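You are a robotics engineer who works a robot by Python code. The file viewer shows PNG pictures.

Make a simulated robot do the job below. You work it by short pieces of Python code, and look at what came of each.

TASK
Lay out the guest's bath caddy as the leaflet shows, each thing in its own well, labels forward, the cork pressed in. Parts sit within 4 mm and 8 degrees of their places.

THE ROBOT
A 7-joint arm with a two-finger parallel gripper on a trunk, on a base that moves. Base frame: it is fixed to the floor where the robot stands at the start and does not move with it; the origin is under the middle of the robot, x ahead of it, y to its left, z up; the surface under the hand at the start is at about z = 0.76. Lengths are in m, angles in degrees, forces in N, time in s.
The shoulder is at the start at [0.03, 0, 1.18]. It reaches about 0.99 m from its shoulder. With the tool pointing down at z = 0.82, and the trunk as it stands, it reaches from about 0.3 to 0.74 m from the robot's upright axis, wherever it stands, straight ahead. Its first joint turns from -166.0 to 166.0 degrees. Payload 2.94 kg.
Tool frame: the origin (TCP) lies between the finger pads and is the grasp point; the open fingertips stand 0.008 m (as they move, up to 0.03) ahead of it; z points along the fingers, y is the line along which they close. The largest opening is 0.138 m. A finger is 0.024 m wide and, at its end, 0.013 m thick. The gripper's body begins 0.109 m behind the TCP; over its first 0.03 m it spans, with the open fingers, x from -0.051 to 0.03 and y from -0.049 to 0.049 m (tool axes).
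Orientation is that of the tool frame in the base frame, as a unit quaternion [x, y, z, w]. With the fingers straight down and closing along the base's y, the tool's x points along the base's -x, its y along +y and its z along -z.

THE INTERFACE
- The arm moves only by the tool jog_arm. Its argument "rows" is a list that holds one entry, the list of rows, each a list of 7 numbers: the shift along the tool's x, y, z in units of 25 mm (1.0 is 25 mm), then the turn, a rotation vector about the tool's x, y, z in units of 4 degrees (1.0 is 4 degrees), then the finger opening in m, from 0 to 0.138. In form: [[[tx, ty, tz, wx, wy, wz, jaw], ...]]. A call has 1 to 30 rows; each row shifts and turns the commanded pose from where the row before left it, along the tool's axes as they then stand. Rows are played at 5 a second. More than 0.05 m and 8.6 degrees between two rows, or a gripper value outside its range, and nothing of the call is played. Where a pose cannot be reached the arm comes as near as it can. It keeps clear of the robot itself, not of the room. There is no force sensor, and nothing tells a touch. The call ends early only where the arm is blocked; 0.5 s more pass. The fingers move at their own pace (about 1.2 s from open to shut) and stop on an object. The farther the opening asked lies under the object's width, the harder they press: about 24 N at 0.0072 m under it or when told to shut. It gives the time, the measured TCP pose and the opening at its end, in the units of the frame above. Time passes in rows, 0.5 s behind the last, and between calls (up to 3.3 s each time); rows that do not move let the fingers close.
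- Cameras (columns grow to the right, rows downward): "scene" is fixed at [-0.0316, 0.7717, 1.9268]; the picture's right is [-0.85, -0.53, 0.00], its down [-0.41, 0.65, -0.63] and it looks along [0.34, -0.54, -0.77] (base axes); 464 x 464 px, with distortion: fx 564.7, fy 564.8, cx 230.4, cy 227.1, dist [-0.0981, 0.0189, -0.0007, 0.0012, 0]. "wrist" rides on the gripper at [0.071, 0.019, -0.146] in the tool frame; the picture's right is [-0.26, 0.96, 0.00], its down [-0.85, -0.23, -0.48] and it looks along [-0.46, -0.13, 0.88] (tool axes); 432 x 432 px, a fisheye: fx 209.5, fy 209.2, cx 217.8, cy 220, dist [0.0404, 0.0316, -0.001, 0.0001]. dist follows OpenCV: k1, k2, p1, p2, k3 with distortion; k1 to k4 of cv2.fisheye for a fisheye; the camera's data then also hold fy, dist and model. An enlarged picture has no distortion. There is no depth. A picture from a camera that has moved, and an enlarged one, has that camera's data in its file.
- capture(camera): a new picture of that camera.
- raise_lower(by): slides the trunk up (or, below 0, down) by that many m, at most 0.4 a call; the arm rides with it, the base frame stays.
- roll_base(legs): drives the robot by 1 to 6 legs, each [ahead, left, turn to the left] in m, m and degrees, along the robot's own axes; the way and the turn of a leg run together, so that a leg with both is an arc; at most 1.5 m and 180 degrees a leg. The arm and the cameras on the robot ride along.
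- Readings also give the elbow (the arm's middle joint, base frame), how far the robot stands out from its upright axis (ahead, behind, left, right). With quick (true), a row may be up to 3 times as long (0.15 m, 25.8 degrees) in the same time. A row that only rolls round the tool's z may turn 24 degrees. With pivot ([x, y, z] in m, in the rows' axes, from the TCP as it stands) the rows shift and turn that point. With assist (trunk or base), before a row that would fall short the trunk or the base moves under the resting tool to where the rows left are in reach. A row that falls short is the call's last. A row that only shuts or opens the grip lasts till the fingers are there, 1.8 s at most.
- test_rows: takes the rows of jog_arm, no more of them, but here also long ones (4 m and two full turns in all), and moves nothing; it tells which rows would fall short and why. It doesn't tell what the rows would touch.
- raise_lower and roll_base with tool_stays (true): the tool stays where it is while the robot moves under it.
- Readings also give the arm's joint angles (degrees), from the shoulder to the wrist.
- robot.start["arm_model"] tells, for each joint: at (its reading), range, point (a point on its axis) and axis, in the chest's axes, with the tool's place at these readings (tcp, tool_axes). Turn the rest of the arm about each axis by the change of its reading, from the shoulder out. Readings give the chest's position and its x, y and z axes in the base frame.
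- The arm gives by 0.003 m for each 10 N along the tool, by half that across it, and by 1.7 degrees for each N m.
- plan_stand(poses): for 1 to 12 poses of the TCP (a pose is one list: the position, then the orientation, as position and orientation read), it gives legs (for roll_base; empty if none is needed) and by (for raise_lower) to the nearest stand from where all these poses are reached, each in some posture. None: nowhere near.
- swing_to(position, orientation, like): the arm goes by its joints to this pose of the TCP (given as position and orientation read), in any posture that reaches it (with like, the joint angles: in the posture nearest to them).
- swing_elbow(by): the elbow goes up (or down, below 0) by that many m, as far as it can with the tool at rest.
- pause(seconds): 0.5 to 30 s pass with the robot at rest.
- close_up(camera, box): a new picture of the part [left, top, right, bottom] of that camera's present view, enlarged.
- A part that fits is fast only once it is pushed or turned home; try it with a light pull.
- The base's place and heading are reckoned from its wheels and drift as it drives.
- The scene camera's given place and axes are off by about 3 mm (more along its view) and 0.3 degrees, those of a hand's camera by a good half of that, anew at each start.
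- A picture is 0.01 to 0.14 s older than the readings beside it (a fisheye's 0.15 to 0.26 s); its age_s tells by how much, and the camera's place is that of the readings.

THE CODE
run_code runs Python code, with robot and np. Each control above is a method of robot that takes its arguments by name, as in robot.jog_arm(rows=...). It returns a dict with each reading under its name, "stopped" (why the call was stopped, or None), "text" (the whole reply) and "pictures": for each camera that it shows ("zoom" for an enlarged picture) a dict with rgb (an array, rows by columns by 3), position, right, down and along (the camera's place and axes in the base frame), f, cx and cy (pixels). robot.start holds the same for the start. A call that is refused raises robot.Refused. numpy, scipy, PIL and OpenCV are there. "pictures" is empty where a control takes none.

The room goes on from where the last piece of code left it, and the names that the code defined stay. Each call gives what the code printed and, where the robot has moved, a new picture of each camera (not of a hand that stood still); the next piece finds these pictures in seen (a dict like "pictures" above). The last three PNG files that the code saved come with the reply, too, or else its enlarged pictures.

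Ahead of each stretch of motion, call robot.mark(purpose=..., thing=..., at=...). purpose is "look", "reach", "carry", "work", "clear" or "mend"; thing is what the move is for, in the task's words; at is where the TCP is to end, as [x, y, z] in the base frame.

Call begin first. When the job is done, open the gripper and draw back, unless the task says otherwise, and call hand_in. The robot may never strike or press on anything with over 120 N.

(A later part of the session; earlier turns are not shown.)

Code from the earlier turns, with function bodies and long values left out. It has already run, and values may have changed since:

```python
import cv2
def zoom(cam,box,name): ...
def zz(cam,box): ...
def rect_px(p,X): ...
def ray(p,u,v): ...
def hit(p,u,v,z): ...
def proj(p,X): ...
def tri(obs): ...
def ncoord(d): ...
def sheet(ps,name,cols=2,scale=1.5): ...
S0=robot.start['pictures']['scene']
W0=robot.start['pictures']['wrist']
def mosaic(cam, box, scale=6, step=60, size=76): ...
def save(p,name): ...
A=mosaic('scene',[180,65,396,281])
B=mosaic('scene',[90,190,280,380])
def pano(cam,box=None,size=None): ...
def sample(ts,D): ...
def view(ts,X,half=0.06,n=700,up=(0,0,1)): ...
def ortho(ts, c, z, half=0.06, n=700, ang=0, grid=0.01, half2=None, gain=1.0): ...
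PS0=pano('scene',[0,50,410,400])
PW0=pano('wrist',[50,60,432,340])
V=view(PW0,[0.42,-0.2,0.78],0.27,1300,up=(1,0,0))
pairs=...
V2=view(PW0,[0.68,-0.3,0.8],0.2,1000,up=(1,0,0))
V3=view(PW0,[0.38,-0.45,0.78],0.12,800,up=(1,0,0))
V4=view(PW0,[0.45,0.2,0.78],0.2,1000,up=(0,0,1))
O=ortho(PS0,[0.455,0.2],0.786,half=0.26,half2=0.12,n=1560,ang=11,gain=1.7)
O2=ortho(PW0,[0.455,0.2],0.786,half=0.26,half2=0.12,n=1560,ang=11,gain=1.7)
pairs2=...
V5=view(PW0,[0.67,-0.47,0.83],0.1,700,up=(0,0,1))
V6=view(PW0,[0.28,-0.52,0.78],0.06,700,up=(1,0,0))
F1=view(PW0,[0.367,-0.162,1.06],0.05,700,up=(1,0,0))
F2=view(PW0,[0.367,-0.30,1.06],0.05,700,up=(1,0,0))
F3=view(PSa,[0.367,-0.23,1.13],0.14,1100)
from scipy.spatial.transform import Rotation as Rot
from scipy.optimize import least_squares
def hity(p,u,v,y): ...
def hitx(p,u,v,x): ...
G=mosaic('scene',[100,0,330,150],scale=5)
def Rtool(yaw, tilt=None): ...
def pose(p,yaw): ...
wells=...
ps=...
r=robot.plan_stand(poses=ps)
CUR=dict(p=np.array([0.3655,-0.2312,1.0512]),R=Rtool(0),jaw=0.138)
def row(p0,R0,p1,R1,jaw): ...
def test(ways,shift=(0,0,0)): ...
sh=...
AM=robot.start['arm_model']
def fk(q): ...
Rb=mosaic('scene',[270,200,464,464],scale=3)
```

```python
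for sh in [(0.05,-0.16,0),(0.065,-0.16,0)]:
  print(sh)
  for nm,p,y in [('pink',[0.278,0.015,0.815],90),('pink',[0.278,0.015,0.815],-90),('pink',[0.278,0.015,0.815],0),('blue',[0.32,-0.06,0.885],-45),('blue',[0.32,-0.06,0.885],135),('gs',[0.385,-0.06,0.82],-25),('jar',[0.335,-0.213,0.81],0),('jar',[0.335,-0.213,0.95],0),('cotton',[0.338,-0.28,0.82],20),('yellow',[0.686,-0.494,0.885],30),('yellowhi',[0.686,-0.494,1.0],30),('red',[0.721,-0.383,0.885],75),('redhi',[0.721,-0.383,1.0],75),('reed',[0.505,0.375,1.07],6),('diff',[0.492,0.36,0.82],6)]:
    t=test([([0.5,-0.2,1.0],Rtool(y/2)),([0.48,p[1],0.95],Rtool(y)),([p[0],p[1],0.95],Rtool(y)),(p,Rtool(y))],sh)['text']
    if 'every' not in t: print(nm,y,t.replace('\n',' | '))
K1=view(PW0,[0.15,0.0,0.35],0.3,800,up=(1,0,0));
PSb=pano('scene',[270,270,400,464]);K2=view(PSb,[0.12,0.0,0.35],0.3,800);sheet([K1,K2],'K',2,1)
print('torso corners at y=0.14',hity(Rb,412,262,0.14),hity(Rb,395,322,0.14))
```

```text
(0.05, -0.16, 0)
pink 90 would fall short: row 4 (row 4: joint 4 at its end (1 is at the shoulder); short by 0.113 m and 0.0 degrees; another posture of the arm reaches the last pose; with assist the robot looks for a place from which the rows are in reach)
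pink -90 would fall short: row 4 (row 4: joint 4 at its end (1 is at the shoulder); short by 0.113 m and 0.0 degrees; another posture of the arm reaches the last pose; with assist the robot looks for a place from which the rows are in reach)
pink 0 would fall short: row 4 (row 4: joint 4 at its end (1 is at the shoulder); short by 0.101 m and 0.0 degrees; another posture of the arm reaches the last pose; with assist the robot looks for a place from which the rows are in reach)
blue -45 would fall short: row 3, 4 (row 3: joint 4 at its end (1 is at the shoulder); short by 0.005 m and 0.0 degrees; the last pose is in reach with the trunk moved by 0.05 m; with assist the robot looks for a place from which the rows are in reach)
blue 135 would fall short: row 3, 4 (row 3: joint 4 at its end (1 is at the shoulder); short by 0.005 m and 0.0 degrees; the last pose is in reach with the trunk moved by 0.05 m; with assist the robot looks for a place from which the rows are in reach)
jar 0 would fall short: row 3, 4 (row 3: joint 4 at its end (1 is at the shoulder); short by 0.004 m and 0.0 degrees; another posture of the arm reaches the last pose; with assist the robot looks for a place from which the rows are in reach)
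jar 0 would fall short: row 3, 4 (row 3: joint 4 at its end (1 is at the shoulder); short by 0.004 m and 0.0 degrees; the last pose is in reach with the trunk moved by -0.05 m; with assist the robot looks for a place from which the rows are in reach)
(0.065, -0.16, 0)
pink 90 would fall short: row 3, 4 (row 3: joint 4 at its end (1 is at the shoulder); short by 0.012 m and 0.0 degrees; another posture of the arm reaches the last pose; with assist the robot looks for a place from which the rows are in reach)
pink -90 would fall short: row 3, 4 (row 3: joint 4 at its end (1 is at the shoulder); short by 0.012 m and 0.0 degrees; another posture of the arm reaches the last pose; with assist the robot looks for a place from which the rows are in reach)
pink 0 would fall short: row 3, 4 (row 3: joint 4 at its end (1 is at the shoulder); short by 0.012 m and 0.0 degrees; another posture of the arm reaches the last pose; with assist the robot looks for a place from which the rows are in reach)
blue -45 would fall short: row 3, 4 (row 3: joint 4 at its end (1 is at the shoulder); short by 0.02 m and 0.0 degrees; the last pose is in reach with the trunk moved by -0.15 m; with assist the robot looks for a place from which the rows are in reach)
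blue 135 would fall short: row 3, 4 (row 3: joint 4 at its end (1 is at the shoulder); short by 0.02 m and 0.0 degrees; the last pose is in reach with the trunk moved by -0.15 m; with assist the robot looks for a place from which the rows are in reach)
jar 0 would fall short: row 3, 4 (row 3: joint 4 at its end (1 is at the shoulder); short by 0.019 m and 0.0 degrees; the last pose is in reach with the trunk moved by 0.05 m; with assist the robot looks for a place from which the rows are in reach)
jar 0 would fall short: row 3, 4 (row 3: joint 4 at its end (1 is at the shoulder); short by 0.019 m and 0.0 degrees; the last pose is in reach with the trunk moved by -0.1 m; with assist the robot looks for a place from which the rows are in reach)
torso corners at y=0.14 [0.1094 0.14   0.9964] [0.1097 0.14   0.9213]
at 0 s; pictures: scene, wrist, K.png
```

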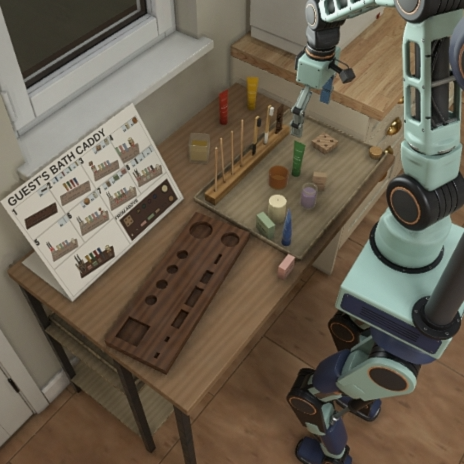

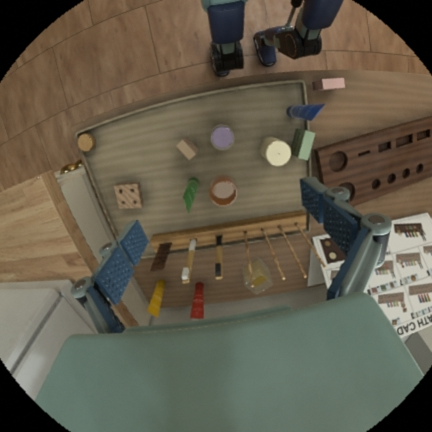

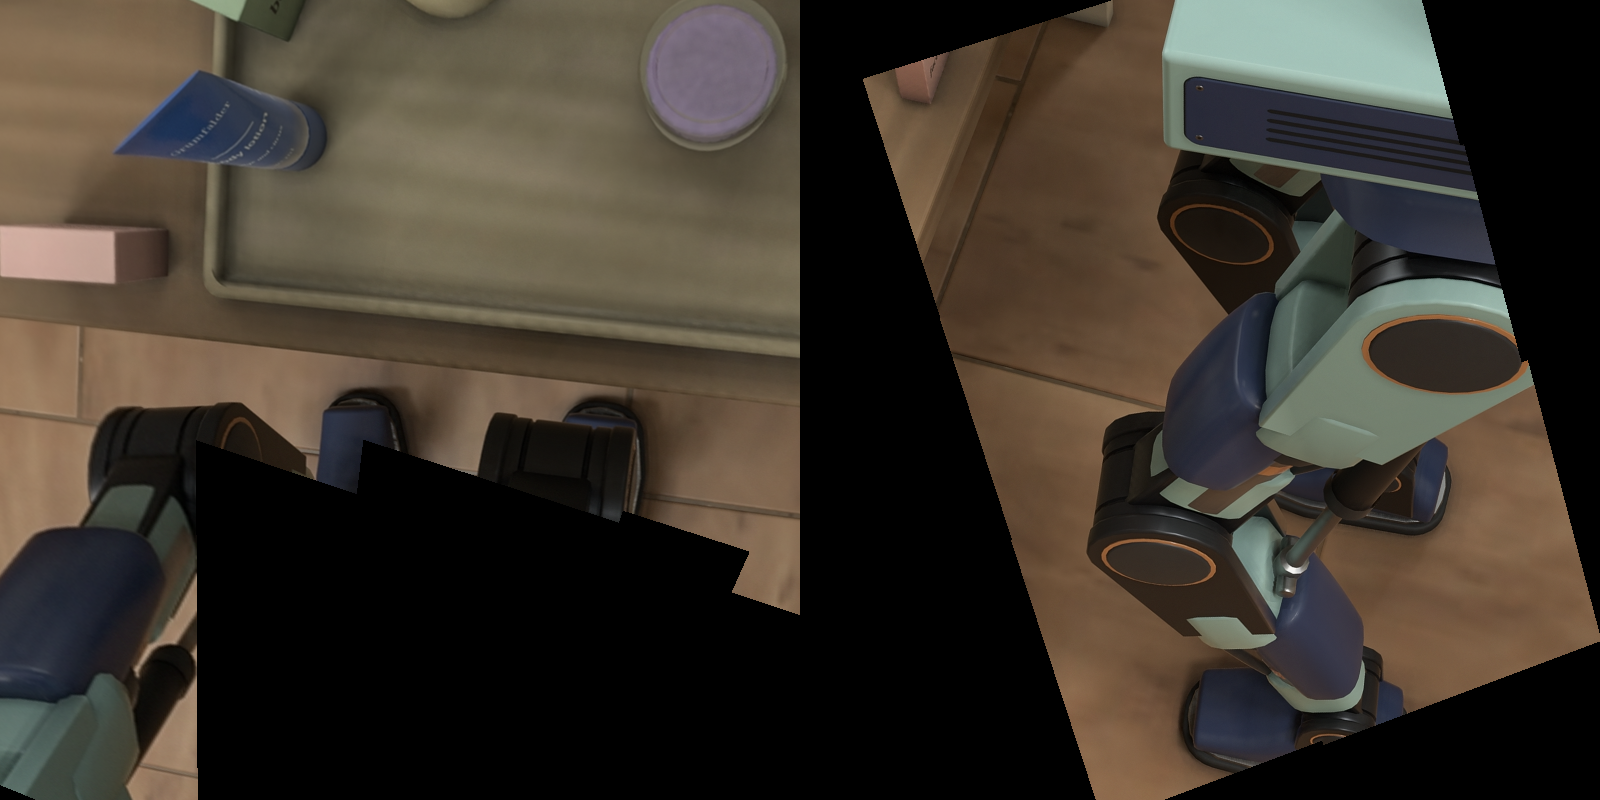

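```python
def camR(p):
    M=np.array([p['right'],p['down'],p['along']]).T
    U,_,Vt=np.linalg.svd(M);return U@Vt
VIEWS={};OBS=[];TOOLOBS=[]
Rm0=Rtool(0).inv().as_matrix()@camR(W0); tm0=np.array([0.071,0.019,-0.146])
SC0=dict(position=S0['position'].copy(),R=camR(S0))
VIEWS['w0']=dict(kind='w',p=CUR['p'].copy(),R=CUR['R'],stand=0,ts=PW0)
# a picture's rays in its own camera's axes
def cam_dir(ts,P,u,v):
    if 'w' in P: d=P['w'](u,v)-P.get('o',ts[0]['position']); Rc=P.get('Rc',camR(ts[0]))
    else: d=ray(P,u,v); Rc=P.get('Rc',camR(ts[0]))
    d=d/np.linalg.norm(d);return Rc.T@d
def ob(name,vid,P,u,v,s=1.0):
    ts=PS0 if vid=='s' else VIEWS[vid]['ts']
    OBS[:]=[o for o in OBS if not(o[0]==name and o[1]==vid)]
    OBS.append((name,vid,cam_dir(ts,P,u,v),s))
for P in (A,B,F3,G,O): P['Rc']=camR(S0);P['o']=S0['position'].copy()
for P in (V,V2,V3,V4,V5,V6,F1,F2,O2): P['Rc']=camR(W0);P['o']=W0['position'].copy()
for k,(a,b) in pairs.items():
    if k in('jarrim','comb2','comb1','rackc3','rackc'): continue
    ob(k,'s',A,*a);ob(k,'w0',V,*b)
for k in('red1','red2'): ob(k,'s',A,*pairs2[k][0]);ob(k,'w0',V2,*pairs2[k][1])
ob('yel1','s',A,406,82);ob('yel1','w0',V5,330,146);ob('yel2','s',A,473,86);ob('yel2','w0',V5,442,178)
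ob('cork','s',A,1184,526);ob('cork','w0',V6,241,517)
ob('cap3','s',A,873,441);ob('cap3','w0',V3,451,305);ob('cap4','s',A,917,468);ob('cap4','w0',V3,433,392)
ws=dict(yellow=(598.5,166.5),green=(748.5,180.5),red=(897.5,194.5),blue=(1047,208.5),jar=(1312,493),comb=(1106.5,474.5),cotton=(926.5,458.5),gsoap=(738.5,440.5),pink=(535.5,421),black=(358,405),white=(224,392.5),cFR=(1429,612),cFL=(144,493))
ww=dict(yellow=(583,188),green=(732.5,201.5),red=(882,214.5),blue=(1032,227.5),jar=(1300.5,513),comb=(1093.5,494.5),cotton=(913.5,478),gsoap=(725.5,461),pink=(521.5,443),black=(344.5,427.5),white=(210.5,416),cFR=(1421,632),cFL=(134,517))
for k in ws: ob('W'+k,'s',O,*ws[k]);ob('W'+k,'w0',O2,*ww[k],s=1.5)
for k,v in dict(diff=(328,160),cup=(1318,246.5),cBL=(191,15),cBR=(1475,135)).items(): ob('W'+k,'s',O,*v)
# points fixed in the tool frame: (tool point, view, dir, kind, sigma)
def tob(X,vid,kind,P,u,v,s=0.0007):
    ts=PS0 if kind=='s' else VIEWS[vid]['ts']
    TOOLOBS.append((X,vid,kind,cam_dir(ts,P,u,v),s))
tob(np.array([0.012,-0.069,0.008]),'w0','w',F2,290,460);tob(np.array([-0.012,-0.069,0.008]),'w0','w',F2,291,312)
tob(np.array([0.012,0.069,0.008]),'w0','w',F1,376,467);tob(np.array([-0.012,0.069,0.008]),'w0','w',F1,375,325)
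tob(np.array([0.012,-0.069,0.008]),'w0','s',F3,668,666,0.001);tob(np.array([-0.012,-0.069,0.008]),'w0','s',F3,590,648,0.001)
FLAT={'W':0.786,'hole':0.794}
CAL=dict(sc=np.zeros(6),m=np.zeros(6),st={},dv={})
PTS={}
def standT(st,p,R):
    if st is None: return p,R
    Q=Rot.from_euler('z',st[2]);c=np.array([0.45,0,0])
    return Q.apply(p-c)+c+np.array([st[0],st[1],st[3]]),Q*R
def toolpose(vid,C):
    v=VIEWS[vid];p,R=standT(C['st'].get(v['stand']),v['p'],v['R']);d=C['dv'].get(vid,np.zeros(6))
    return p+d[:3],Rot.from_rotvec(d[3:])*R
def campose(vid,C):
    if vid=='s': return SC0['position']+C['sc'][:3],Rot.from_rotvec(C['sc'][3:]).as_matrix()@SC0['R']
    p,R=toolpose(vid,C);return mountpose(p,R,C)
def mountpose(p,R,C):
    return p+R.apply(tm0+C['m'][:3]),R.as_matrix()@Rot.from_rotvec(C['m'][3:]).as_matrix()@Rm0
def ba(verbose=True):
    vids=[k for k in VIEWS if any(o[1]==k for o in OBS+TOOLOBS)];sts=sorted(set(VIEWS[k]['stand'] for k in vids)-{0})
    names=sorted(set(o[0] for o in OBS));byn={n:[o for o in OBS if o[0]==n] for n in names}
    flat=lambda n:next((k for k in FLAT if n.startswith(k)),None)
    names=[n for n in names if len(byn[n])>1 or flat(n)];fk_=list(FLAT)
    def unpack(x):
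        C=dict(sc=x[:6],m=x[6:12],st={},dv={});i=12
        for s in sts: C['st'][s]=x[i:i+4];i+=4
        for k in vids: C['dv'][k]=x[i:i+6];i+=6
        C['z']=dict(zip(fk_,x[i:]));return C
    def res(x,out=None):
        C=unpack(x);cp={k:campose(k,C) for k in vids+['s']};r=[]
        for n in names:
            Am=np.zeros((3,3));b=np.zeros(3);L=[]
            for _,vid,d,s in byn[n]:
                o,Rc=cp[vid];dw=Rc@d;sg=s*(0.0005 if vid=='s' else 0.0004);M=(np.eye(3)-np.outer(dw,dw))/sg;L.append((M,o));Am+=M@M;b+=M@M@o
            f=flat(n)
            if f: Am[2,2]+=1e8;b[2]+=1e8*C['z'][f]
            X=np.linalg.solve(Am,b);e=[M@(X-o) for M,o in L];r+=e
            if f: r.append([(X[2]-C['z'][f])*1e4])
            if out is not None: out[n]=(X,[round(float(np.linalg.norm(k)),1) for k in e])
        for X,vid,kind,d,s in TOOLOBS:
            p,R=toolpose(vid,C);o,Rc=cp['s' if kind=='s' else vid];e=np.cross(p+R.apply(X)-o,Rc@d)/s;r.append(e)
            if out is not None and verbose: print('tool',X,vid,kind,round(float(np.linalg.norm(e)),1))
        r+=[C['sc'][:3]/0.004,C['sc'][3:]/np.radians(0.3),C['m'][:3]/0.002,C['m'][3:]/np.radians(0.2)]
        for s in sts: r.append(C['st'][s]/np.array([0.02,0.02,0.02,0.001]))
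        for k in vids: r.append(C['dv'][k]/np.array([0.0008]*3+[np.radians(0.12)]*3))
        return np.concatenate(r)
    x0=np.concatenate([CAL['sc'],CAL['m']]+[CAL['st'].get(s,np.zeros(4)) for s in sts]+[CAL['dv'].get(k,np.zeros(6)) for k in vids]+[[FLAT[k] for k in fk_]])
    sol=least_squares(res,x0,loss='soft_l1',f_scale=2.5,x_scale=0.001,max_nfev=25)
    out={};res(sol.x,out);C=unpack(sol.x)
    CAL['sc']=C['sc'];CAL['m']=C['m'];CAL['st'].update(C['st']);CAL['dv'].update(C['dv']);FLAT.update(C['z'])
    PTS.update({k:v[0] for k,v in out.items()})
    print('cost',round(sol.cost,1),'scene',C['sc'][:3]*1e3,np.degrees(C['sc'][3:]),'mount',C['m'][:3]*1e3,np.degrees(C['m'][3:]),FLAT)
    for s in sts: print('stand',s,C['st'][s][[0,1,3]]*1e3,np.degrees(C['st'][s][2]))
    for k in vids: print(k,np.round(C['dv'][k][:3]*1e3,2),np.round(np.degrees(C['dv'][k][3:]),2))
    for k,v in out.items():
        if verbose or max(v[1])>2.5: print(k,v[0],v[1])
    for k in VIEWS: repose(VIEWS[k]['ts'],*campose(k,CAL))
    repose(PS0,*campose('s',CAL))
def repose(ts,o,Rc):
    for t in ts: t['position']=o.copy();t['right']=Rc[:,0].copy();t['down']=Rc[:,1].copy();t['along']=Rc[:,2].copy()
    return ts
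_view,_ortho=view,ortho
def view(ts,*a,**k):
    P=_view(ts,*a,**k);P['Rc']=camR(ts[0]);P['o']=ts[0]['position'].copy();return P
def ortho(ts,*a,**k):
    P=_ortho(ts,*a,**k);P['Rc']=camR(ts[0]);P['o']=ts[0]['position'].copy();return P
print(max(np.abs(t['right']-PW0[0]['right']).max() for t in PW0),max(np.abs(t['along']-PS0[0]['along']).max() for t in PS0))
ba()
```

```text
0.0 0.0
tool [ 0.012 -0.069  0.008] w0 w 0.5
tool [-0.012 -0.069  0.008] w0 w 0.1
tool [0.012 0.069 0.008] w0 w 0.3
tool [-0.012  0.069  0.008] w0 w 0.2
tool [ 0.012 -0.069  0.008] w0 s 0.7
tool [-0.012 -0.069  0.008] w0 s 0.6
cost 14.3 scene [-1.3984 -0.1215 -1.253 ] [-0.1044  0.3574  0.0813] mount [1.8552 0.0136 1.3424] [-0.0185  0.1013  0.0819] {'W': np.float64(0.7860889786000693), 'hole': np.float64(0.7923991830314955)}
w0 [0.06 0.   0.05] [ 0.01  0.02 -0.04]
Wblack [0.4042 0.3347 0.7861] [0.1, 0.1]
Wblue [0.5122 0.1227 0.7861] [0.2, 0.3]
WcBL [0.5203 0.4144 0.7861] [0.0]
WcBR [ 0.5634 -0.0121  0.7861] [0.0]
WcFL [0.3619 0.3987 0.7861] [0.3, 0.6]
WcFR [ 0.4052 -0.0287  0.7861] [0.7, 0.8]
Wcomb [0.4293 0.0861 0.7861] [0.2, 0.2]
Wcotton [0.4232 0.1458 0.7861] [0.2, 0.3]
Wcup [0.5171 0.0318 0.7861] [0.0]
Wdiff [0.4819 0.3603 0.7861] [0.0]
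Wgreen [0.5021 0.222  0.7861] [0.2, 0.2]
Wgsoap [0.417  0.2083 0.7861] [0.2, 0.2]
Wjar [0.4364 0.0176 0.7861] [0.3, 0.3]
Wpink [0.4102 0.2758 0.7861] [0.2, 0.2]
Wred [0.5071 0.1724 0.7861] [0.1, 0.2]
Wwhite [0.3996 0.3793 0.7861] [0.1, 0.1]
Wyellow [0.4971 0.2717 0.7861] [0.1, 0.1]
bt1 [ 0.3283 -0.0784  0.8851] [0.9, 0.7]
caddyc [ 0.405  -0.0286  0.7851] [1.0, 0.8]
candletop [ 0.3814 -0.1254  0.832 ] [0.4, 0.3]
cap1 [ 0.4116 -0.434   0.7912] [0.3, 0.2]
cap2 [ 0.3848 -0.4282  0.7912] [0.0, 0.0]
cap3 [ 0.4053 -0.4612  0.7917] [0.4, 0.3]
cap4 [ 0.3781 -0.4546  0.7921] [0.7, 0.6]
cb1 [ 0.3546 -0.2829  0.8199] [0.4, 0.3]
cb2 [ 0.3225 -0.2969  0.8217] [0.4, 0.3]
cb3 [ 0.3153 -0.282   0.8209] [0.1, 0.1]
cb4 [ 0.3473 -0.2672  0.8197] [0.8, 0.7]
cork [ 0.2511 -0.4918  0.788 ] [0.1, 0.1]
cuprim [ 0.4403 -0.2414  0.804 ] [1.2, 1.0]
gs1 [ 0.4089 -0.0673  0.8161] [0.9, 0.8]
gs2 [ 0.4007 -0.084   0.8158] [0.1, 0.1]
gs3 [ 0.3525 -0.0623  0.8171] [0.7, 0.5]
gs4 [ 0.3609 -0.0449  0.8173] [0.9, 0.7]
gt1 [ 0.4303 -0.2996  0.8864] [0.7, 0.5]
gt2 [ 0.3972 -0.2983  0.8868] [0.9, 0.7]
hole1 [ 0.5584 -0.0983  0.7924] [0.3, 0.2]
hole2 [ 0.5552 -0.1381  0.7924] [0.2, 0.1]
hole3 [ 0.5519 -0.1779  0.7924] [0.1, 0.0]
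hole4 [ 0.5486 -0.2178  0.7924] [0.2, 0.1]
pink1 [ 0.2837 -0.0083  0.8047] [1.0, 0.8]
pink2 [ 0.2649 -0.0085  0.8048] [0.3, 0.3]
rackc2 [ 0.5422 -0.0726  0.7917] [0.5, 0.4]
red1 [ 0.7189 -0.3657  0.8794] [0.5, 0.4]
red2 [ 0.7094 -0.3986  0.8794] [0.3, 0.2]
reedtop1 [ 0.5524 -0.0981  0.9535] [0.0, 0.0]
reedtop2 [ 0.5609 -0.1335  0.9538] [0.2, 0.2]
reedtop3 [ 0.5521 -0.1712  0.954 ] [0.1, 0.1]
reedtop4 [ 0.5532 -0.2238  0.9538] [0.3, 0.2]
tbk [ 0.5376 -0.2768  0.9343] [0.8, 0.7]
tbw [ 0.5332 -0.3367  0.9336] [0.7, 0.5]
wick [ 0.3809 -0.1255  0.8389] [0.9, 0.7]
yel1 [ 0.6925 -0.482   0.8796] [0.4, 0.3]
yel2 [ 0.6629 -0.499   0.8787] [0.7, 0.6]
at 0 s; pictures: none, as the robot has not moved
```

```python
def draw(P,lines,col=(0,255,255),th=1):
    im=P['rgb']=np.ascontiguousarray(P['rgb'])
    for L in lines:
        L=np.atleast_2d(np.asarray(L,float))
        if 'w' in P:
            z=P['w'](0,0)[2];o=P['o'];L2=o+(L-o)*((z-o[2])/(L[:,2]-o[2]))[:,None];q=P['px'](L2)
        else: q=proj(P,L)
        if len(q)==1: cv2.drawMarker(im,tuple(int(round(v)) for v in q[0]),col,cv2.MARKER_CROSS,9,1)
        else: cv2.polylines(im,[np.round(q*16).astype(np.int32)],False,col,th,cv2.LINE_AA,4)
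    return P
def circ(c,r,z=None,n=49):
    a=np.linspace(0,2*np.pi,n);z=c[2] if z is None else z
    return np.stack([c[0]+r*np.cos(a),c[1]+r*np.sin(a),np.full(n,z)],-1)
def rect(c,a,b,yaw,z=None):
    # a along the turned x, b along the turned y
    z=c[2] if z is None else z
    q=np.array([[1,1,0],[1,-1,0],[-1,-1,0],[-1,1,0],[1,1,0]])*np.array([a/2,b/2,0])
    return Rot.from_euler('z',yaw,degrees=True).apply(q)+np.array([c[0],c[1],z])
def box(c,a,b,yaw,z0,z1):
    r0,r1=rect(c,a,b,yaw,z0),rect(c,a,b,yaw,z1);return [r0,r1]+[np.array([r0[i],r1[i]]) for i in range(4)]
def hw(P,u,v,z):
    if 'w' in P:
        X=P['w'](u,v);o=P['o'];return o+(X-o)*(z-o[2])/(X[2]-o[2])
    return hit(P,u,v,z)
def hv(P,u,v,vid,z):
    # a pixel of an older view, with the fitted camera
    ts=PS0 if vid=='s' else VIEWS[vid]['ts'];d=camR(ts[0])@cam_dir(ts,P,u,v);o=ts[0]['position'];return o+d*(z-o[2])/d[2]
b1=hv(V,226,840,'w0',0.8865);b2=hv(V,127,915,'w0',0.8865);print(b1,b2,(b1+b2)/2,np.linalg.norm(b1-b2),np.degrees(np.arctan2(*(b1-b2)[[1,0]])))
bc=(b1+b2)/2;gc=(PTS['gt1']+PTS['gt2'])/2
ims=[]
for c in (bc,gc):
  for ts in (PS0,PW0):
    P=view(ts,[c[0],c[1],0.79],0.035,600);draw(P,[circ(c,0.012,0.767),circ(c,0.012,0.787)]);ims.append(P)
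sheet(ims,'t',2,1)
```

```text
[ 0.3284 -0.079   0.8865] [ 0.3071 -0.0524  0.8865] [ 0.3178 -0.0657  0.8865] 0.03407210820368843 -51.126500029283044
at 0 s; pictures: t.png
```

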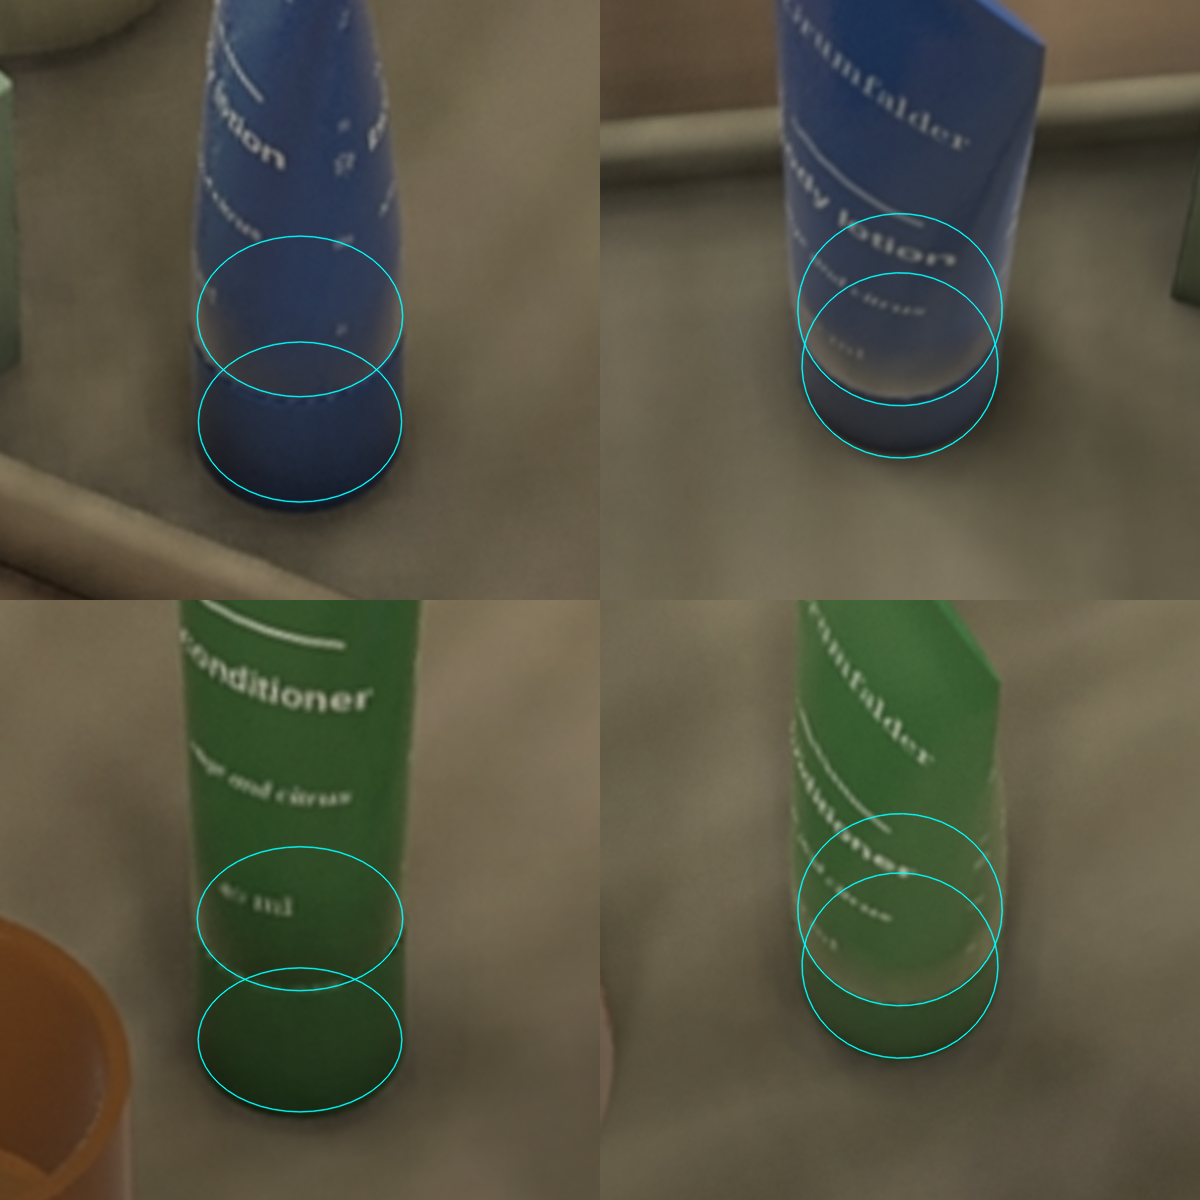

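```python
from scipy.spatial.transform import Slerp
LOG=[]
def plan(ways,v=0.23,w=40,acc=0.5,p0=None,R0=None,j0=None):
    # ways: (position, rotation or yaw or None, jaw or None[, corner radius[, speed]])
    P=[np.array(CUR['p'] if p0 is None else p0,float)];Rs=[CUR['R'] if R0 is None else R0];J=[CUR['jaw'] if j0 is None else j0];rad=[0];vs=[v]
    for wy in ways:
        P.append(np.array(wy[0],float));r=wy[1]
        Rs.append(Rs[-1] if r is None else (r if isinstance(r,Rot) else Rtool(r)))
        J.append(J[-1] if len(wy)<3 or wy[2] is None else wy[2]);rad.append(wy[3] if len(wy)>3 else 0.03);vs.append(wy[4] if len(wy)>4 else v)
    P=np.array(P);n=len(P)-1;L=np.linalg.norm(np.diff(P,axis=0),axis=1)
    u=np.linspace(0,n,n*300+1);X=np.stack([np.interp(u,np.arange(n+1),P[:,k]) for k in range(3)],-1)
    for i in range(1,n):
        if rad[i]<=0 or L[i-1]<1e-6 or L[i]<1e-6: continue
        a=min(rad[i]/L[i-1],0.5 if i>1 else 0.9);b=min(rad[i]/L[i],0.5 if i<n-1 else 0.9)
        m=(u>=i-a)&(u<=i+b);uu=u[m];t=np.where(uu<i,0.5*(uu-i+a)/a,0.5+0.5*(uu-i)/b)[:,None]
        X[m]=(1-t)**2*(P[i]+(P[i-1]-P[i])*a)+2*t*(1-t)*P[i]+t**2*(P[i]+(P[i+1]-P[i])*b)
    sl=Slerp(np.arange(n+1),Rot.concatenate(Rs));Q=sl(u)
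    ds=np.linalg.norm(np.diff(X,axis=0),axis=1);da=np.degrees((Q[:-1].inv()*Q[1:]).magnitude())
    s=np.maximum(np.maximum(ds,da*v/w),1e-9)
    vm=np.array(vs)[np.minimum(np.ceil(u+1e-9).astype(int),n)].astype(float);vm[0]=vm[-1]=0.0
    for i in range(1,len(u)): vm[i]=min(vm[i],np.sqrt(vm[i-1]**2+2*acc*s[i-1]))
    for i in range(len(u)-2,-1,-1): vm[i]=min(vm[i],np.sqrt(vm[i+1]**2+2*acc*s[i]))
    T=np.r_[0,np.cumsum(s/np.maximum((vm[1:]+vm[:-1])/2,1e-6))]
    N=max(1,int(np.ceil(T[-1]/0.2)));tt=np.linspace(0,T[-1],N+1)[1:];uu=np.clip(np.interp(tt,T,u),0,n)
    out=[(np.array([np.interp(x,u,X[:,k]) for k in range(3)]),sl(x),J[int(min(np.ceil(x-1e-9),n))]) for x in uu]
    return out
def torows(seq):
    p,R=CUR['p'],CUR['R'];rows=[]
    for q,Q,j in seq: rows.append(row(p,R,q,Q,j));p,R=q,Q
    return rows
def yawof(R): 
    x=-R.apply([1,0,0]);return float(np.degrees(np.arctan2(x[1],x[0])))
LAST={}
def play(seq,check=True):
    while seq:
        k=len(seq) if len(seq)<=30 else int(np.ceil(len(seq)/np.ceil(len(seq)/30)))
        part,seq=seq[:k],seq[k:];rows=torows(part)
        if check:
            t=robot.test_rows(rows=[rows])['text']
            if 'every row is in reach' not in t: raise RuntimeError(t)
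        r=robot.jog_arm(rows=[rows]);LAST.clear();LAST.update(r)
        CUR.update(p=part[-1][0].copy(),R=part[-1][1],jaw=part[-1][2])
        Rr=Rot.from_quat(r['orientation'])
        LOG.append((CUR['p'].copy(),CUR['R'],{k:v for k,v in r.items() if k not in('pictures','text')}))
        print(len(rows),'rows; cmd',CUR['p'],round(yawof(CUR['R']),2),'read-cmd mm',np.round((np.array(r['position'])-CUR['p'])*1e3,1),np.round(np.degrees((Rr*CUR['R'].inv()).as_rotvec()),2),'open',r['opening'],'q',r['joint angles'],'chest',r['chest position'],'t',r['clock'])
        if r['stopped']: print(r['text']);raise RuntimeError(r['stopped'])
    return r
def go(ways,**k): return play(plan(ways,**k))
def grip(j,n=1): return [(CUR['p'].copy(),CUR['R'],j)]*n
def mark(purpose,thing,at): robot.mark(purpose=purpose,thing=thing,at=[round(float(v),4) for v in at])
tgt=np.array([bc[0],bc[1],0.945])
mark('reach','blue tube',[bc[0],bc[1],0.886])
r=go([([bc[0]+0.005,bc[1]-0.01,0.98],-48,0.05,0.05),(tgt,-51.1,0.05)])
print(r['text']);print(r['pictures'].keys())
```

```text
10 rows; cmd [ 0.3178 -0.0657  0.945 ] -51.1 read-cmd mm [-0.6  0.7 -1.2] [-0.1   0.05  0.28] open 0.0498 q [4.3, 14.1, -9.2, 141.8, 5.0, 24.4, 33.1] chest [0.0007, -0.0019, 1.1808] t 2.4
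clock: 2.4
position: [0.3172, -0.065, 0.9438]
orientation: [0.429, 0.903, -0.001, 0.0]
opening: 0.0498
joint angles: [4.3, 14.1, -9.2, 141.8, 5.0, 24.4, 33.1]
elbow: [0.1491, -0.0131, 1.5201]
joints allow a turn about the tool's z of: [200.0, -270.0]
trunk travel left (down, up): [-0.4, 0.054]
robot x, y, heading: [0.0002, 0.0033, -0.1]
stands out: [0.373, 0.283, 0.283, 0.283]
chest position: [0.0007, -0.0019, 1.1808]
chest axes: [[1.0, 0.0, -0.0001], [0.0, 1.0, 0.0], [0.0001, 0.0, 1.0]]
dict_keys([])
at 2 s; pictures: scene, wrist
```

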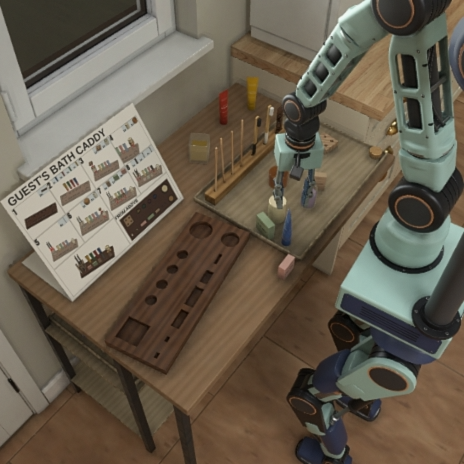

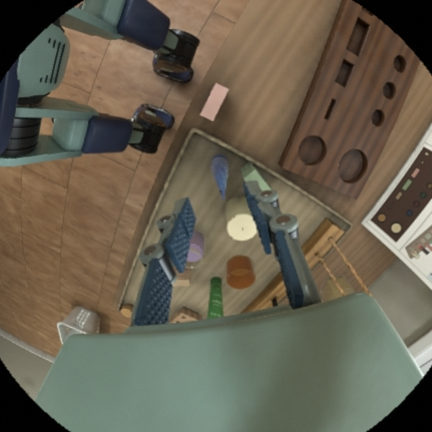

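```python
STAND=0
def snap(vid,box=None,pts=None,pad=14):
    v=dict(kind='w',p=CUR['p'].copy(),R=CUR['R'],stand=STAND,jaw=LAST.get('opening'),read=dict(LAST));VIEWS[vid]=v
    o,Rc=campose(vid,CAL)
    if pts is not None:
        raw=dict(W0);repose([raw],o,Rc);q=proj(raw,np.vstack(pts));box=[q[:,0].min()-pad,q[:,1].min()-pad,q[:,0].max()+pad,q[:,1].max()+pad]
    ts=pano('wrist',box);v['nom']=(ts[0]['position'].copy(),camR(ts[0]));v['ts']=repose(ts,o,Rc);return ts
def ssnap(pts,pad=10):
    raw=dict(S0);repose([raw],*campose('s',CAL));q=proj(raw,np.vstack(pts))
    return repose(pano('scene',[q[:,0].min()-pad,q[:,1].min()-pad,q[:,0].max()+pad,q[:,1].max()+pad]),*campose('s',CAL))
def tipz(j): return 0.03
T1=snap('w1',[130,0,432,330])
print(VIEWS['w1']['nom'][0]-(CUR['p']+CUR['R'].apply(tm0)))
CY=float(np.degrees(np.arctan2(*(PTS['Wyellow']-PTS['Wblue'])[[1,0]]))-90);print(CY)
WELL=dict(yellow=0.01435,green=0.01435,red=0.01435,blue=0.01435,cup=0.02985,jar=0.0237,diff=(0.0595,0.0595),comb=(0.009,0.034),cotton=(0.021,0.040),gsoap=(0.0245,0.058),pink=(0.0223,0.051),black=(0.0092,0.0152),white=(0.0092,0.0152))
def outline(k):
    c=PTS['W'+k];w=WELL[k];return circ(c,w) if np.isscalar(w) else rect(c,w[0],w[1],CY)
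Oa=ortho(T1,[0.465,0.12],FLAT['W'],half=0.17,half2=0.1,n=1700,ang=CY,gain=1.6);draw(Oa,[outline(k) for k in WELL]);save(Oa,'Oa')
Va=view(T1,[bc[0],bc[1],0.88],0.06,1000,up=-CUR['R'].apply([1,0,0]))
def tooll(L): return CUR['p']+CUR['R'].apply(np.asarray(L,float))
draw(Va,[[b1,b2],tooll([[0.012,0.025,0.03],[-0.012,0.025,0.03],[-0.012,0.025,-0.004],[0.012,0.025,-0.004],[0.012,0.025,0.03]]),tooll([[0.012,-0.025,0.03],[-0.012,-0.025,0.03],[-0.012,-0.025,-0.004],[0.012,-0.025,-0.004],[0.012,-0.025,0.03]])]+[[PTS[k]] for k in('gs1','gs2','gs3','gs4','wick','pink1','pink2')]);save(Va,'Va')
Ts=ssnap([[bc[0],bc[1],0.77],[bc[0],bc[1],1.1]],30);Vs=view(Ts,[bc[0],bc[1],0.98],0.11,1000)
draw(Vs,[tooll([[0.012,0.025,0.03],[-0.012,0.025,0.03],[-0.012,0.025,-0.004],[0.012,0.025,-0.004],[0.012,0.025,0.03]]),tooll([[0.012,-0.025,0.03],[-0.012,-0.025,0.03],[-0.012,-0.025,-0.004],[0.012,-0.025,-0.004],[0.012,-0.025,0.03]])]);save(Vs,'Vs')
```

```text
[-0.0006 -0.0002 -0.0009]
5.783147988968722
at 2 s; pictures: Oa.png, Va.png, Vs.png
```

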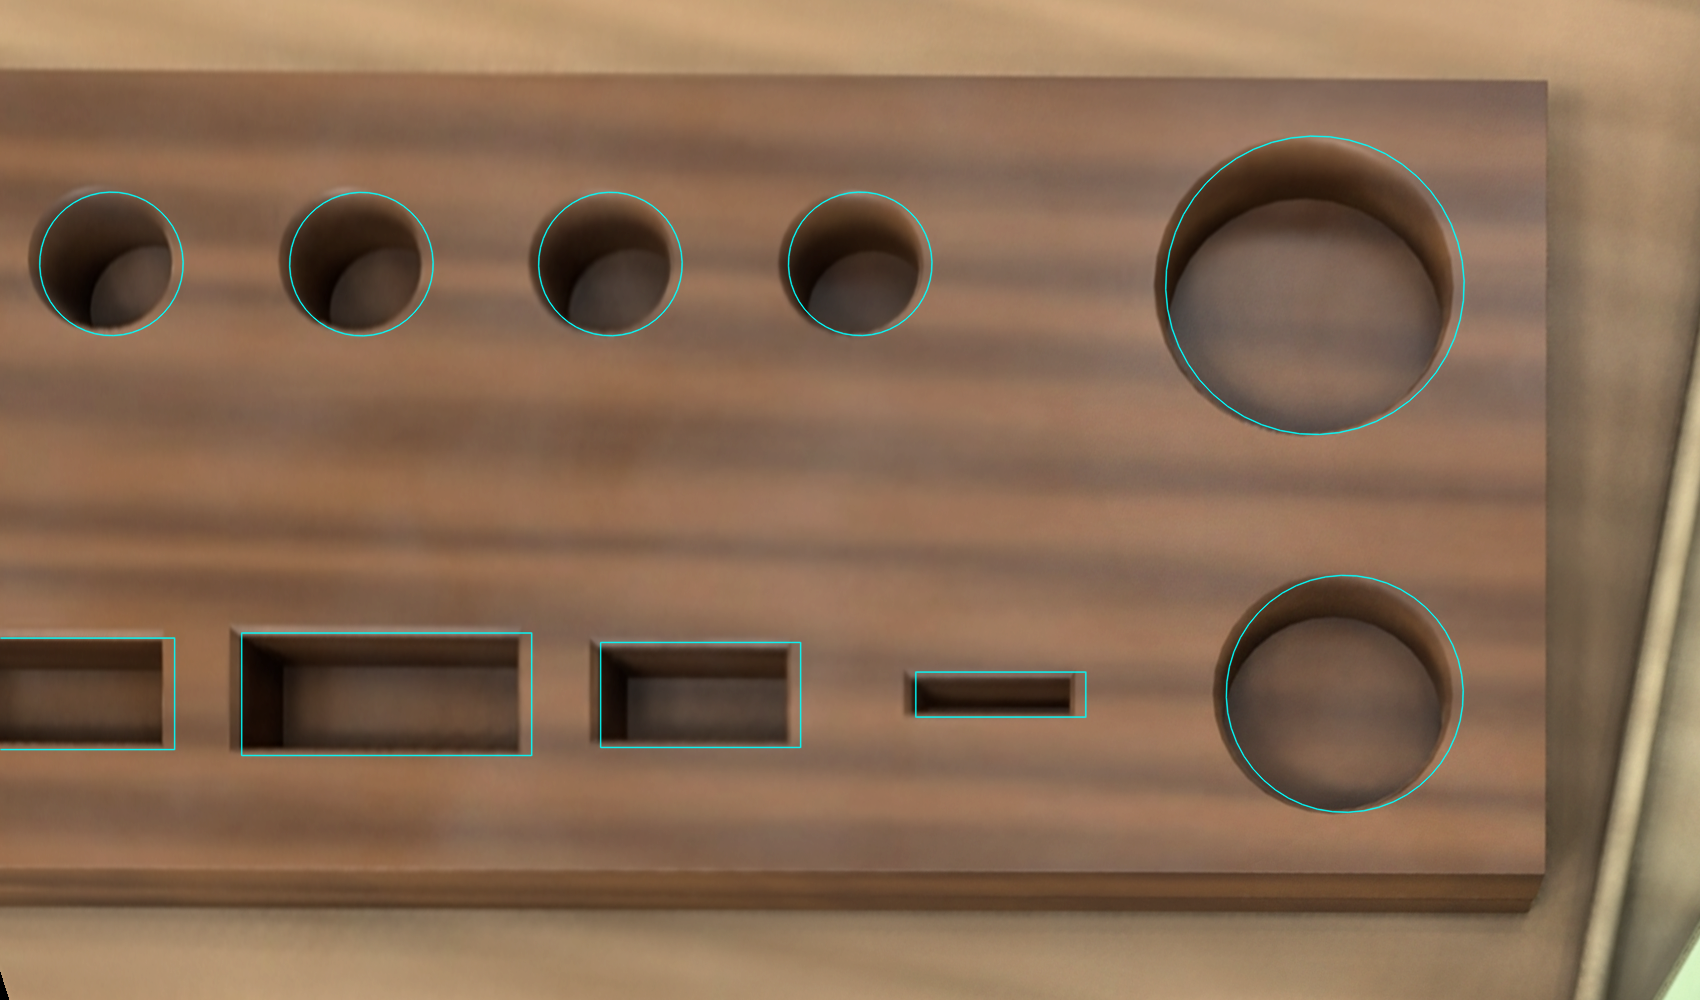

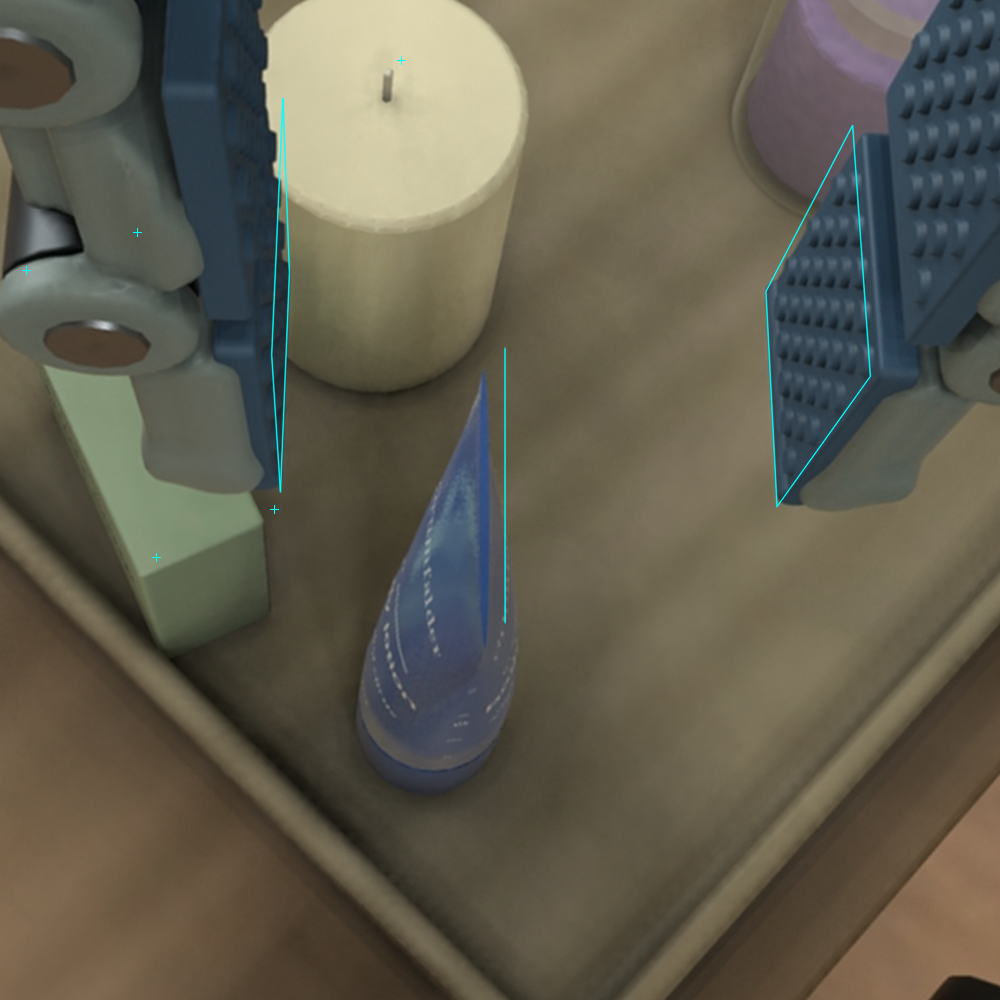

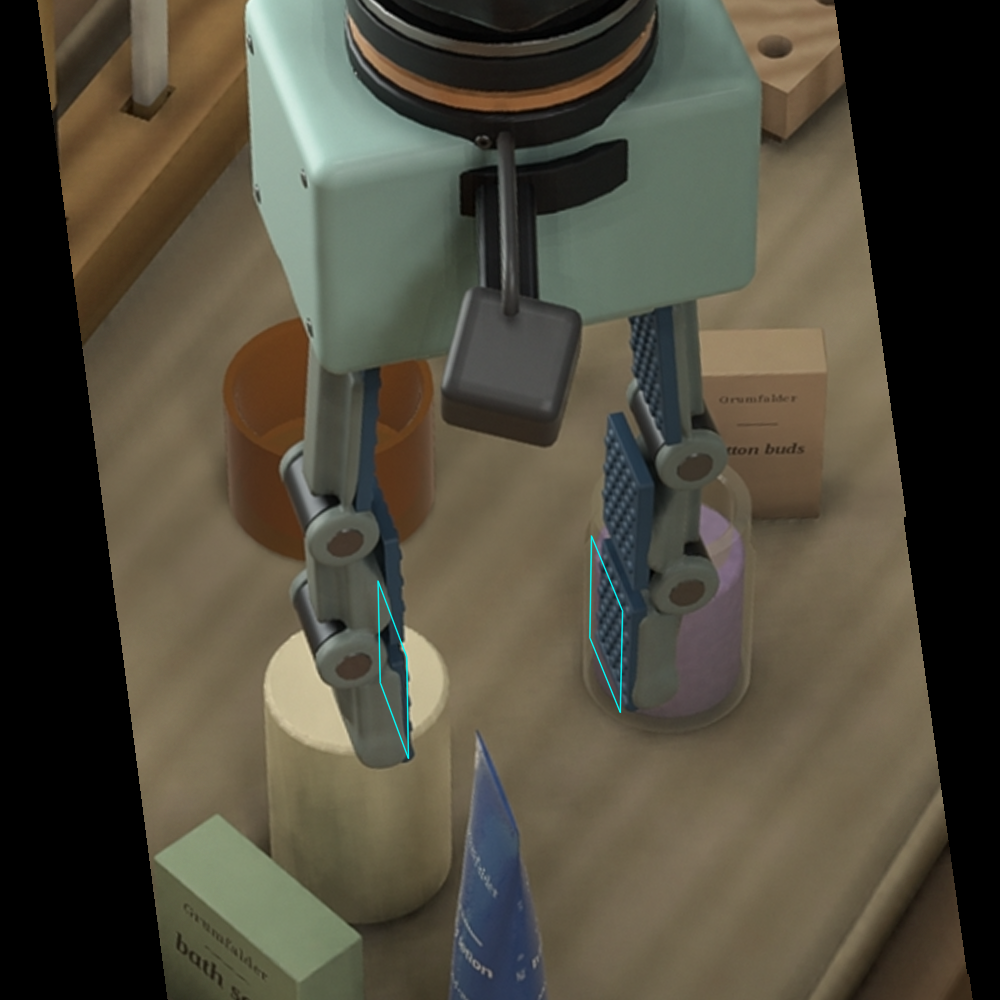

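```python
for k,v in dict(yellow=(100.5,259),green=(350,260),red=(599.5,261),blue=(849.5,262.5),cup=(1304,286),jar=(1332.5,695),comb=(990,694),cotton=(690,692),gsoap=(376,689),cBR=(1548,81),cFR=(1545,873)).items(): ob('W'+k,'w1',Oa,*v)
for k,v in dict(bt1=(484,371),bt2=(485,645),wick=(388,72),gs4=(143,577),gs3=(263,524),candletop=(387,99)).items(): ob(k,'w1',Va,*v)
ob('bt2','w0',V,127,915);ob('bt1','s',Vs,477,731);ob('bt2','s',Vs,519,833)
tob(np.array([0.012,-0.025,0.03]),'w1','w',Va,778,504);tob(np.array([-0.012,-0.025,0.03]),'w1','w',Va,768,291);tob(np.array([0.012,0.025,0.03]),'w1','w',Va,280,490)
tob(np.array([0.012,-0.025,0.03]),'w1','s',Vs,623,711,0.0008);tob(np.array([0.012,0.025,0.03]),'w1','s',Vs,411,760,0.0008)
ba(False)
print(PTS['bt1'],PTS['bt2'],PTS['Wblue'],PTS['Wyellow'])
```

```text
cost 27.2 scene [-1.2676  0.7385 -0.3396] [-0.0508  0.3099  0.0198] mount [ 1.9172 -0.0219  1.0659] [-0.0429  0.0253  0.0783] {'W': np.float64(0.7861797729382631), 'hole': np.float64(0.7924895753277763)}
w0 [ 0.02  1.12 -0.18] [-0.01  0.08 -0.12]
w1 [ 0.03 -1.17  0.19] [-0.07 -0.08  0.08]
[ 0.329  -0.0771  0.8853] [ 0.3075 -0.0508  0.8864] [0.5129 0.1237 0.7862] [0.498  0.2728 0.7862]
at 2 s; pictures: none, as the robot has not moved
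```

```python
def err(vid): 
    p,R=toolpose(vid,CAL);return p-VIEWS[vid]['p']
def ray_tool(vid): return toolpose(vid,CAL)
TR=0.7665;TB=0.7595;CT=FLAT['W']
bc=(PTS['bt1']+PTS['bt2'])/2
g=np.array([bc[0],bc[1],0.886])-err('w1')*[1,1,0]
mark('reach','blue tube',g)
r=play(plan([(g+[0,0,0.03],-50.8,0.035,0.02),(g,-50.8,0.035,0,0.1)]))
r=play(grip(0.0))
if 0.002<r['opening']<0.02:
    w=PTS['Wblue'];h=np.array([w[0],w[1],0.886+CT-TR+0.012])
    mark('carry','blue tube',h-[0,0,0.03])
    go([(g+[0,0,0.085],None,None,0.04),(h+[0,0,0.05],CY-90,None,0.04),(h,None,None,0,0.12)])
for p,R,rd in LOG: print(np.round((fk(rd['joint angles'])[0]+[0,0,1.18]-p)*1e3,1))
```

```text
4 rows; cmd [ 0.3182 -0.0628  0.886 ] -50.8 read-cmd mm [-0.9 -0.3 -0.2] [-0.21  0.1  -0.02] open 0.0343 q [7.4, 25.4, -5.2, 142.0, 9.1, 13.0, 29.8] chest [0.0007, -0.0019, 1.1808] t 3.6
1 rows; cmd [ 0.3182 -0.0628  0.886 ] -50.8 read-cmd mm [-1.  -0.3 -0.1] [-0.21  0.1  -0.02] open 0.0117 q [7.4, 25.4, -5.2, 142.0, 9.1, 12.9, 29.8] chest [0.0006, -0.0019, 1.1808] t 4.4
12 rows; cmd [0.5129 0.1237 0.9177] -84.22 read-cmd mm [-1.  -0.8 -1.4] [-0.01  0.16  0.13] open 0.0117 q [-22.9, 39.2, -11.1, 102.5, 11.1, 39.5, 89.7] chest [0.0007, -0.0019, 1.1808] t 7.2
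[-0.7 -1.2 -0.8]
[-0.7 -0.7 -1.1]
[-0.3 -0.9 -1.1]
[-1.4 -0.2 -1.2]
at 7 s; pictures: scene, wrist
```

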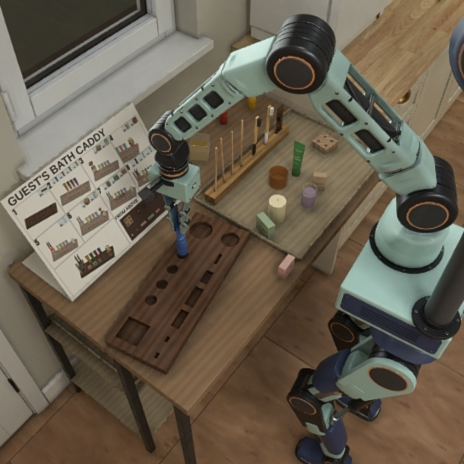

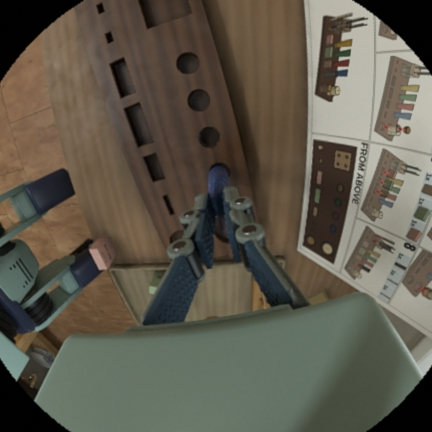

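```python
T2=snap('w2',[80,0,270,260])
Ob=ortho(T2,[0.455,0.25],FLAT['W'],half=0.17,half2=0.085,n=1700,ang=CY,gain=1.6);draw(Ob,[outline(k) for k in WELL]);save(Ob,'Ob')
def held_views(ts,c,lines,half=0.03,n=700,name='h',gain=1.4,tss=None):
    P=view(ts,c,half,n,up=-CUR['R'].apply([1,0,0]));P['rgb']=np.clip(P['rgb']*gain,0,255).astype('u1');draw(P,lines)
    if tss is None: tss=ssnap([np.array(c)+[0,0,half*1.8],np.array(c)-[0,0,half*1.8]],half*450)
    Q=view(tss,c,half,n);Q['rgb']=np.clip(Q['rgb']*gain,0,255).astype('u1');draw(Q,lines);sheet([P,Q],name,2,1);return P,Q,tss
zb=CUR['p'][2]-(0.886-TR)
Hw,Hs,tss=held_views(T2,[h[0],h[1],zb],[circ(h,0.0124,zb),circ(h,0.0124,zb+0.02),outline('blue')])
```

```text
at 7 s; pictures: Ob.png, h.png
```

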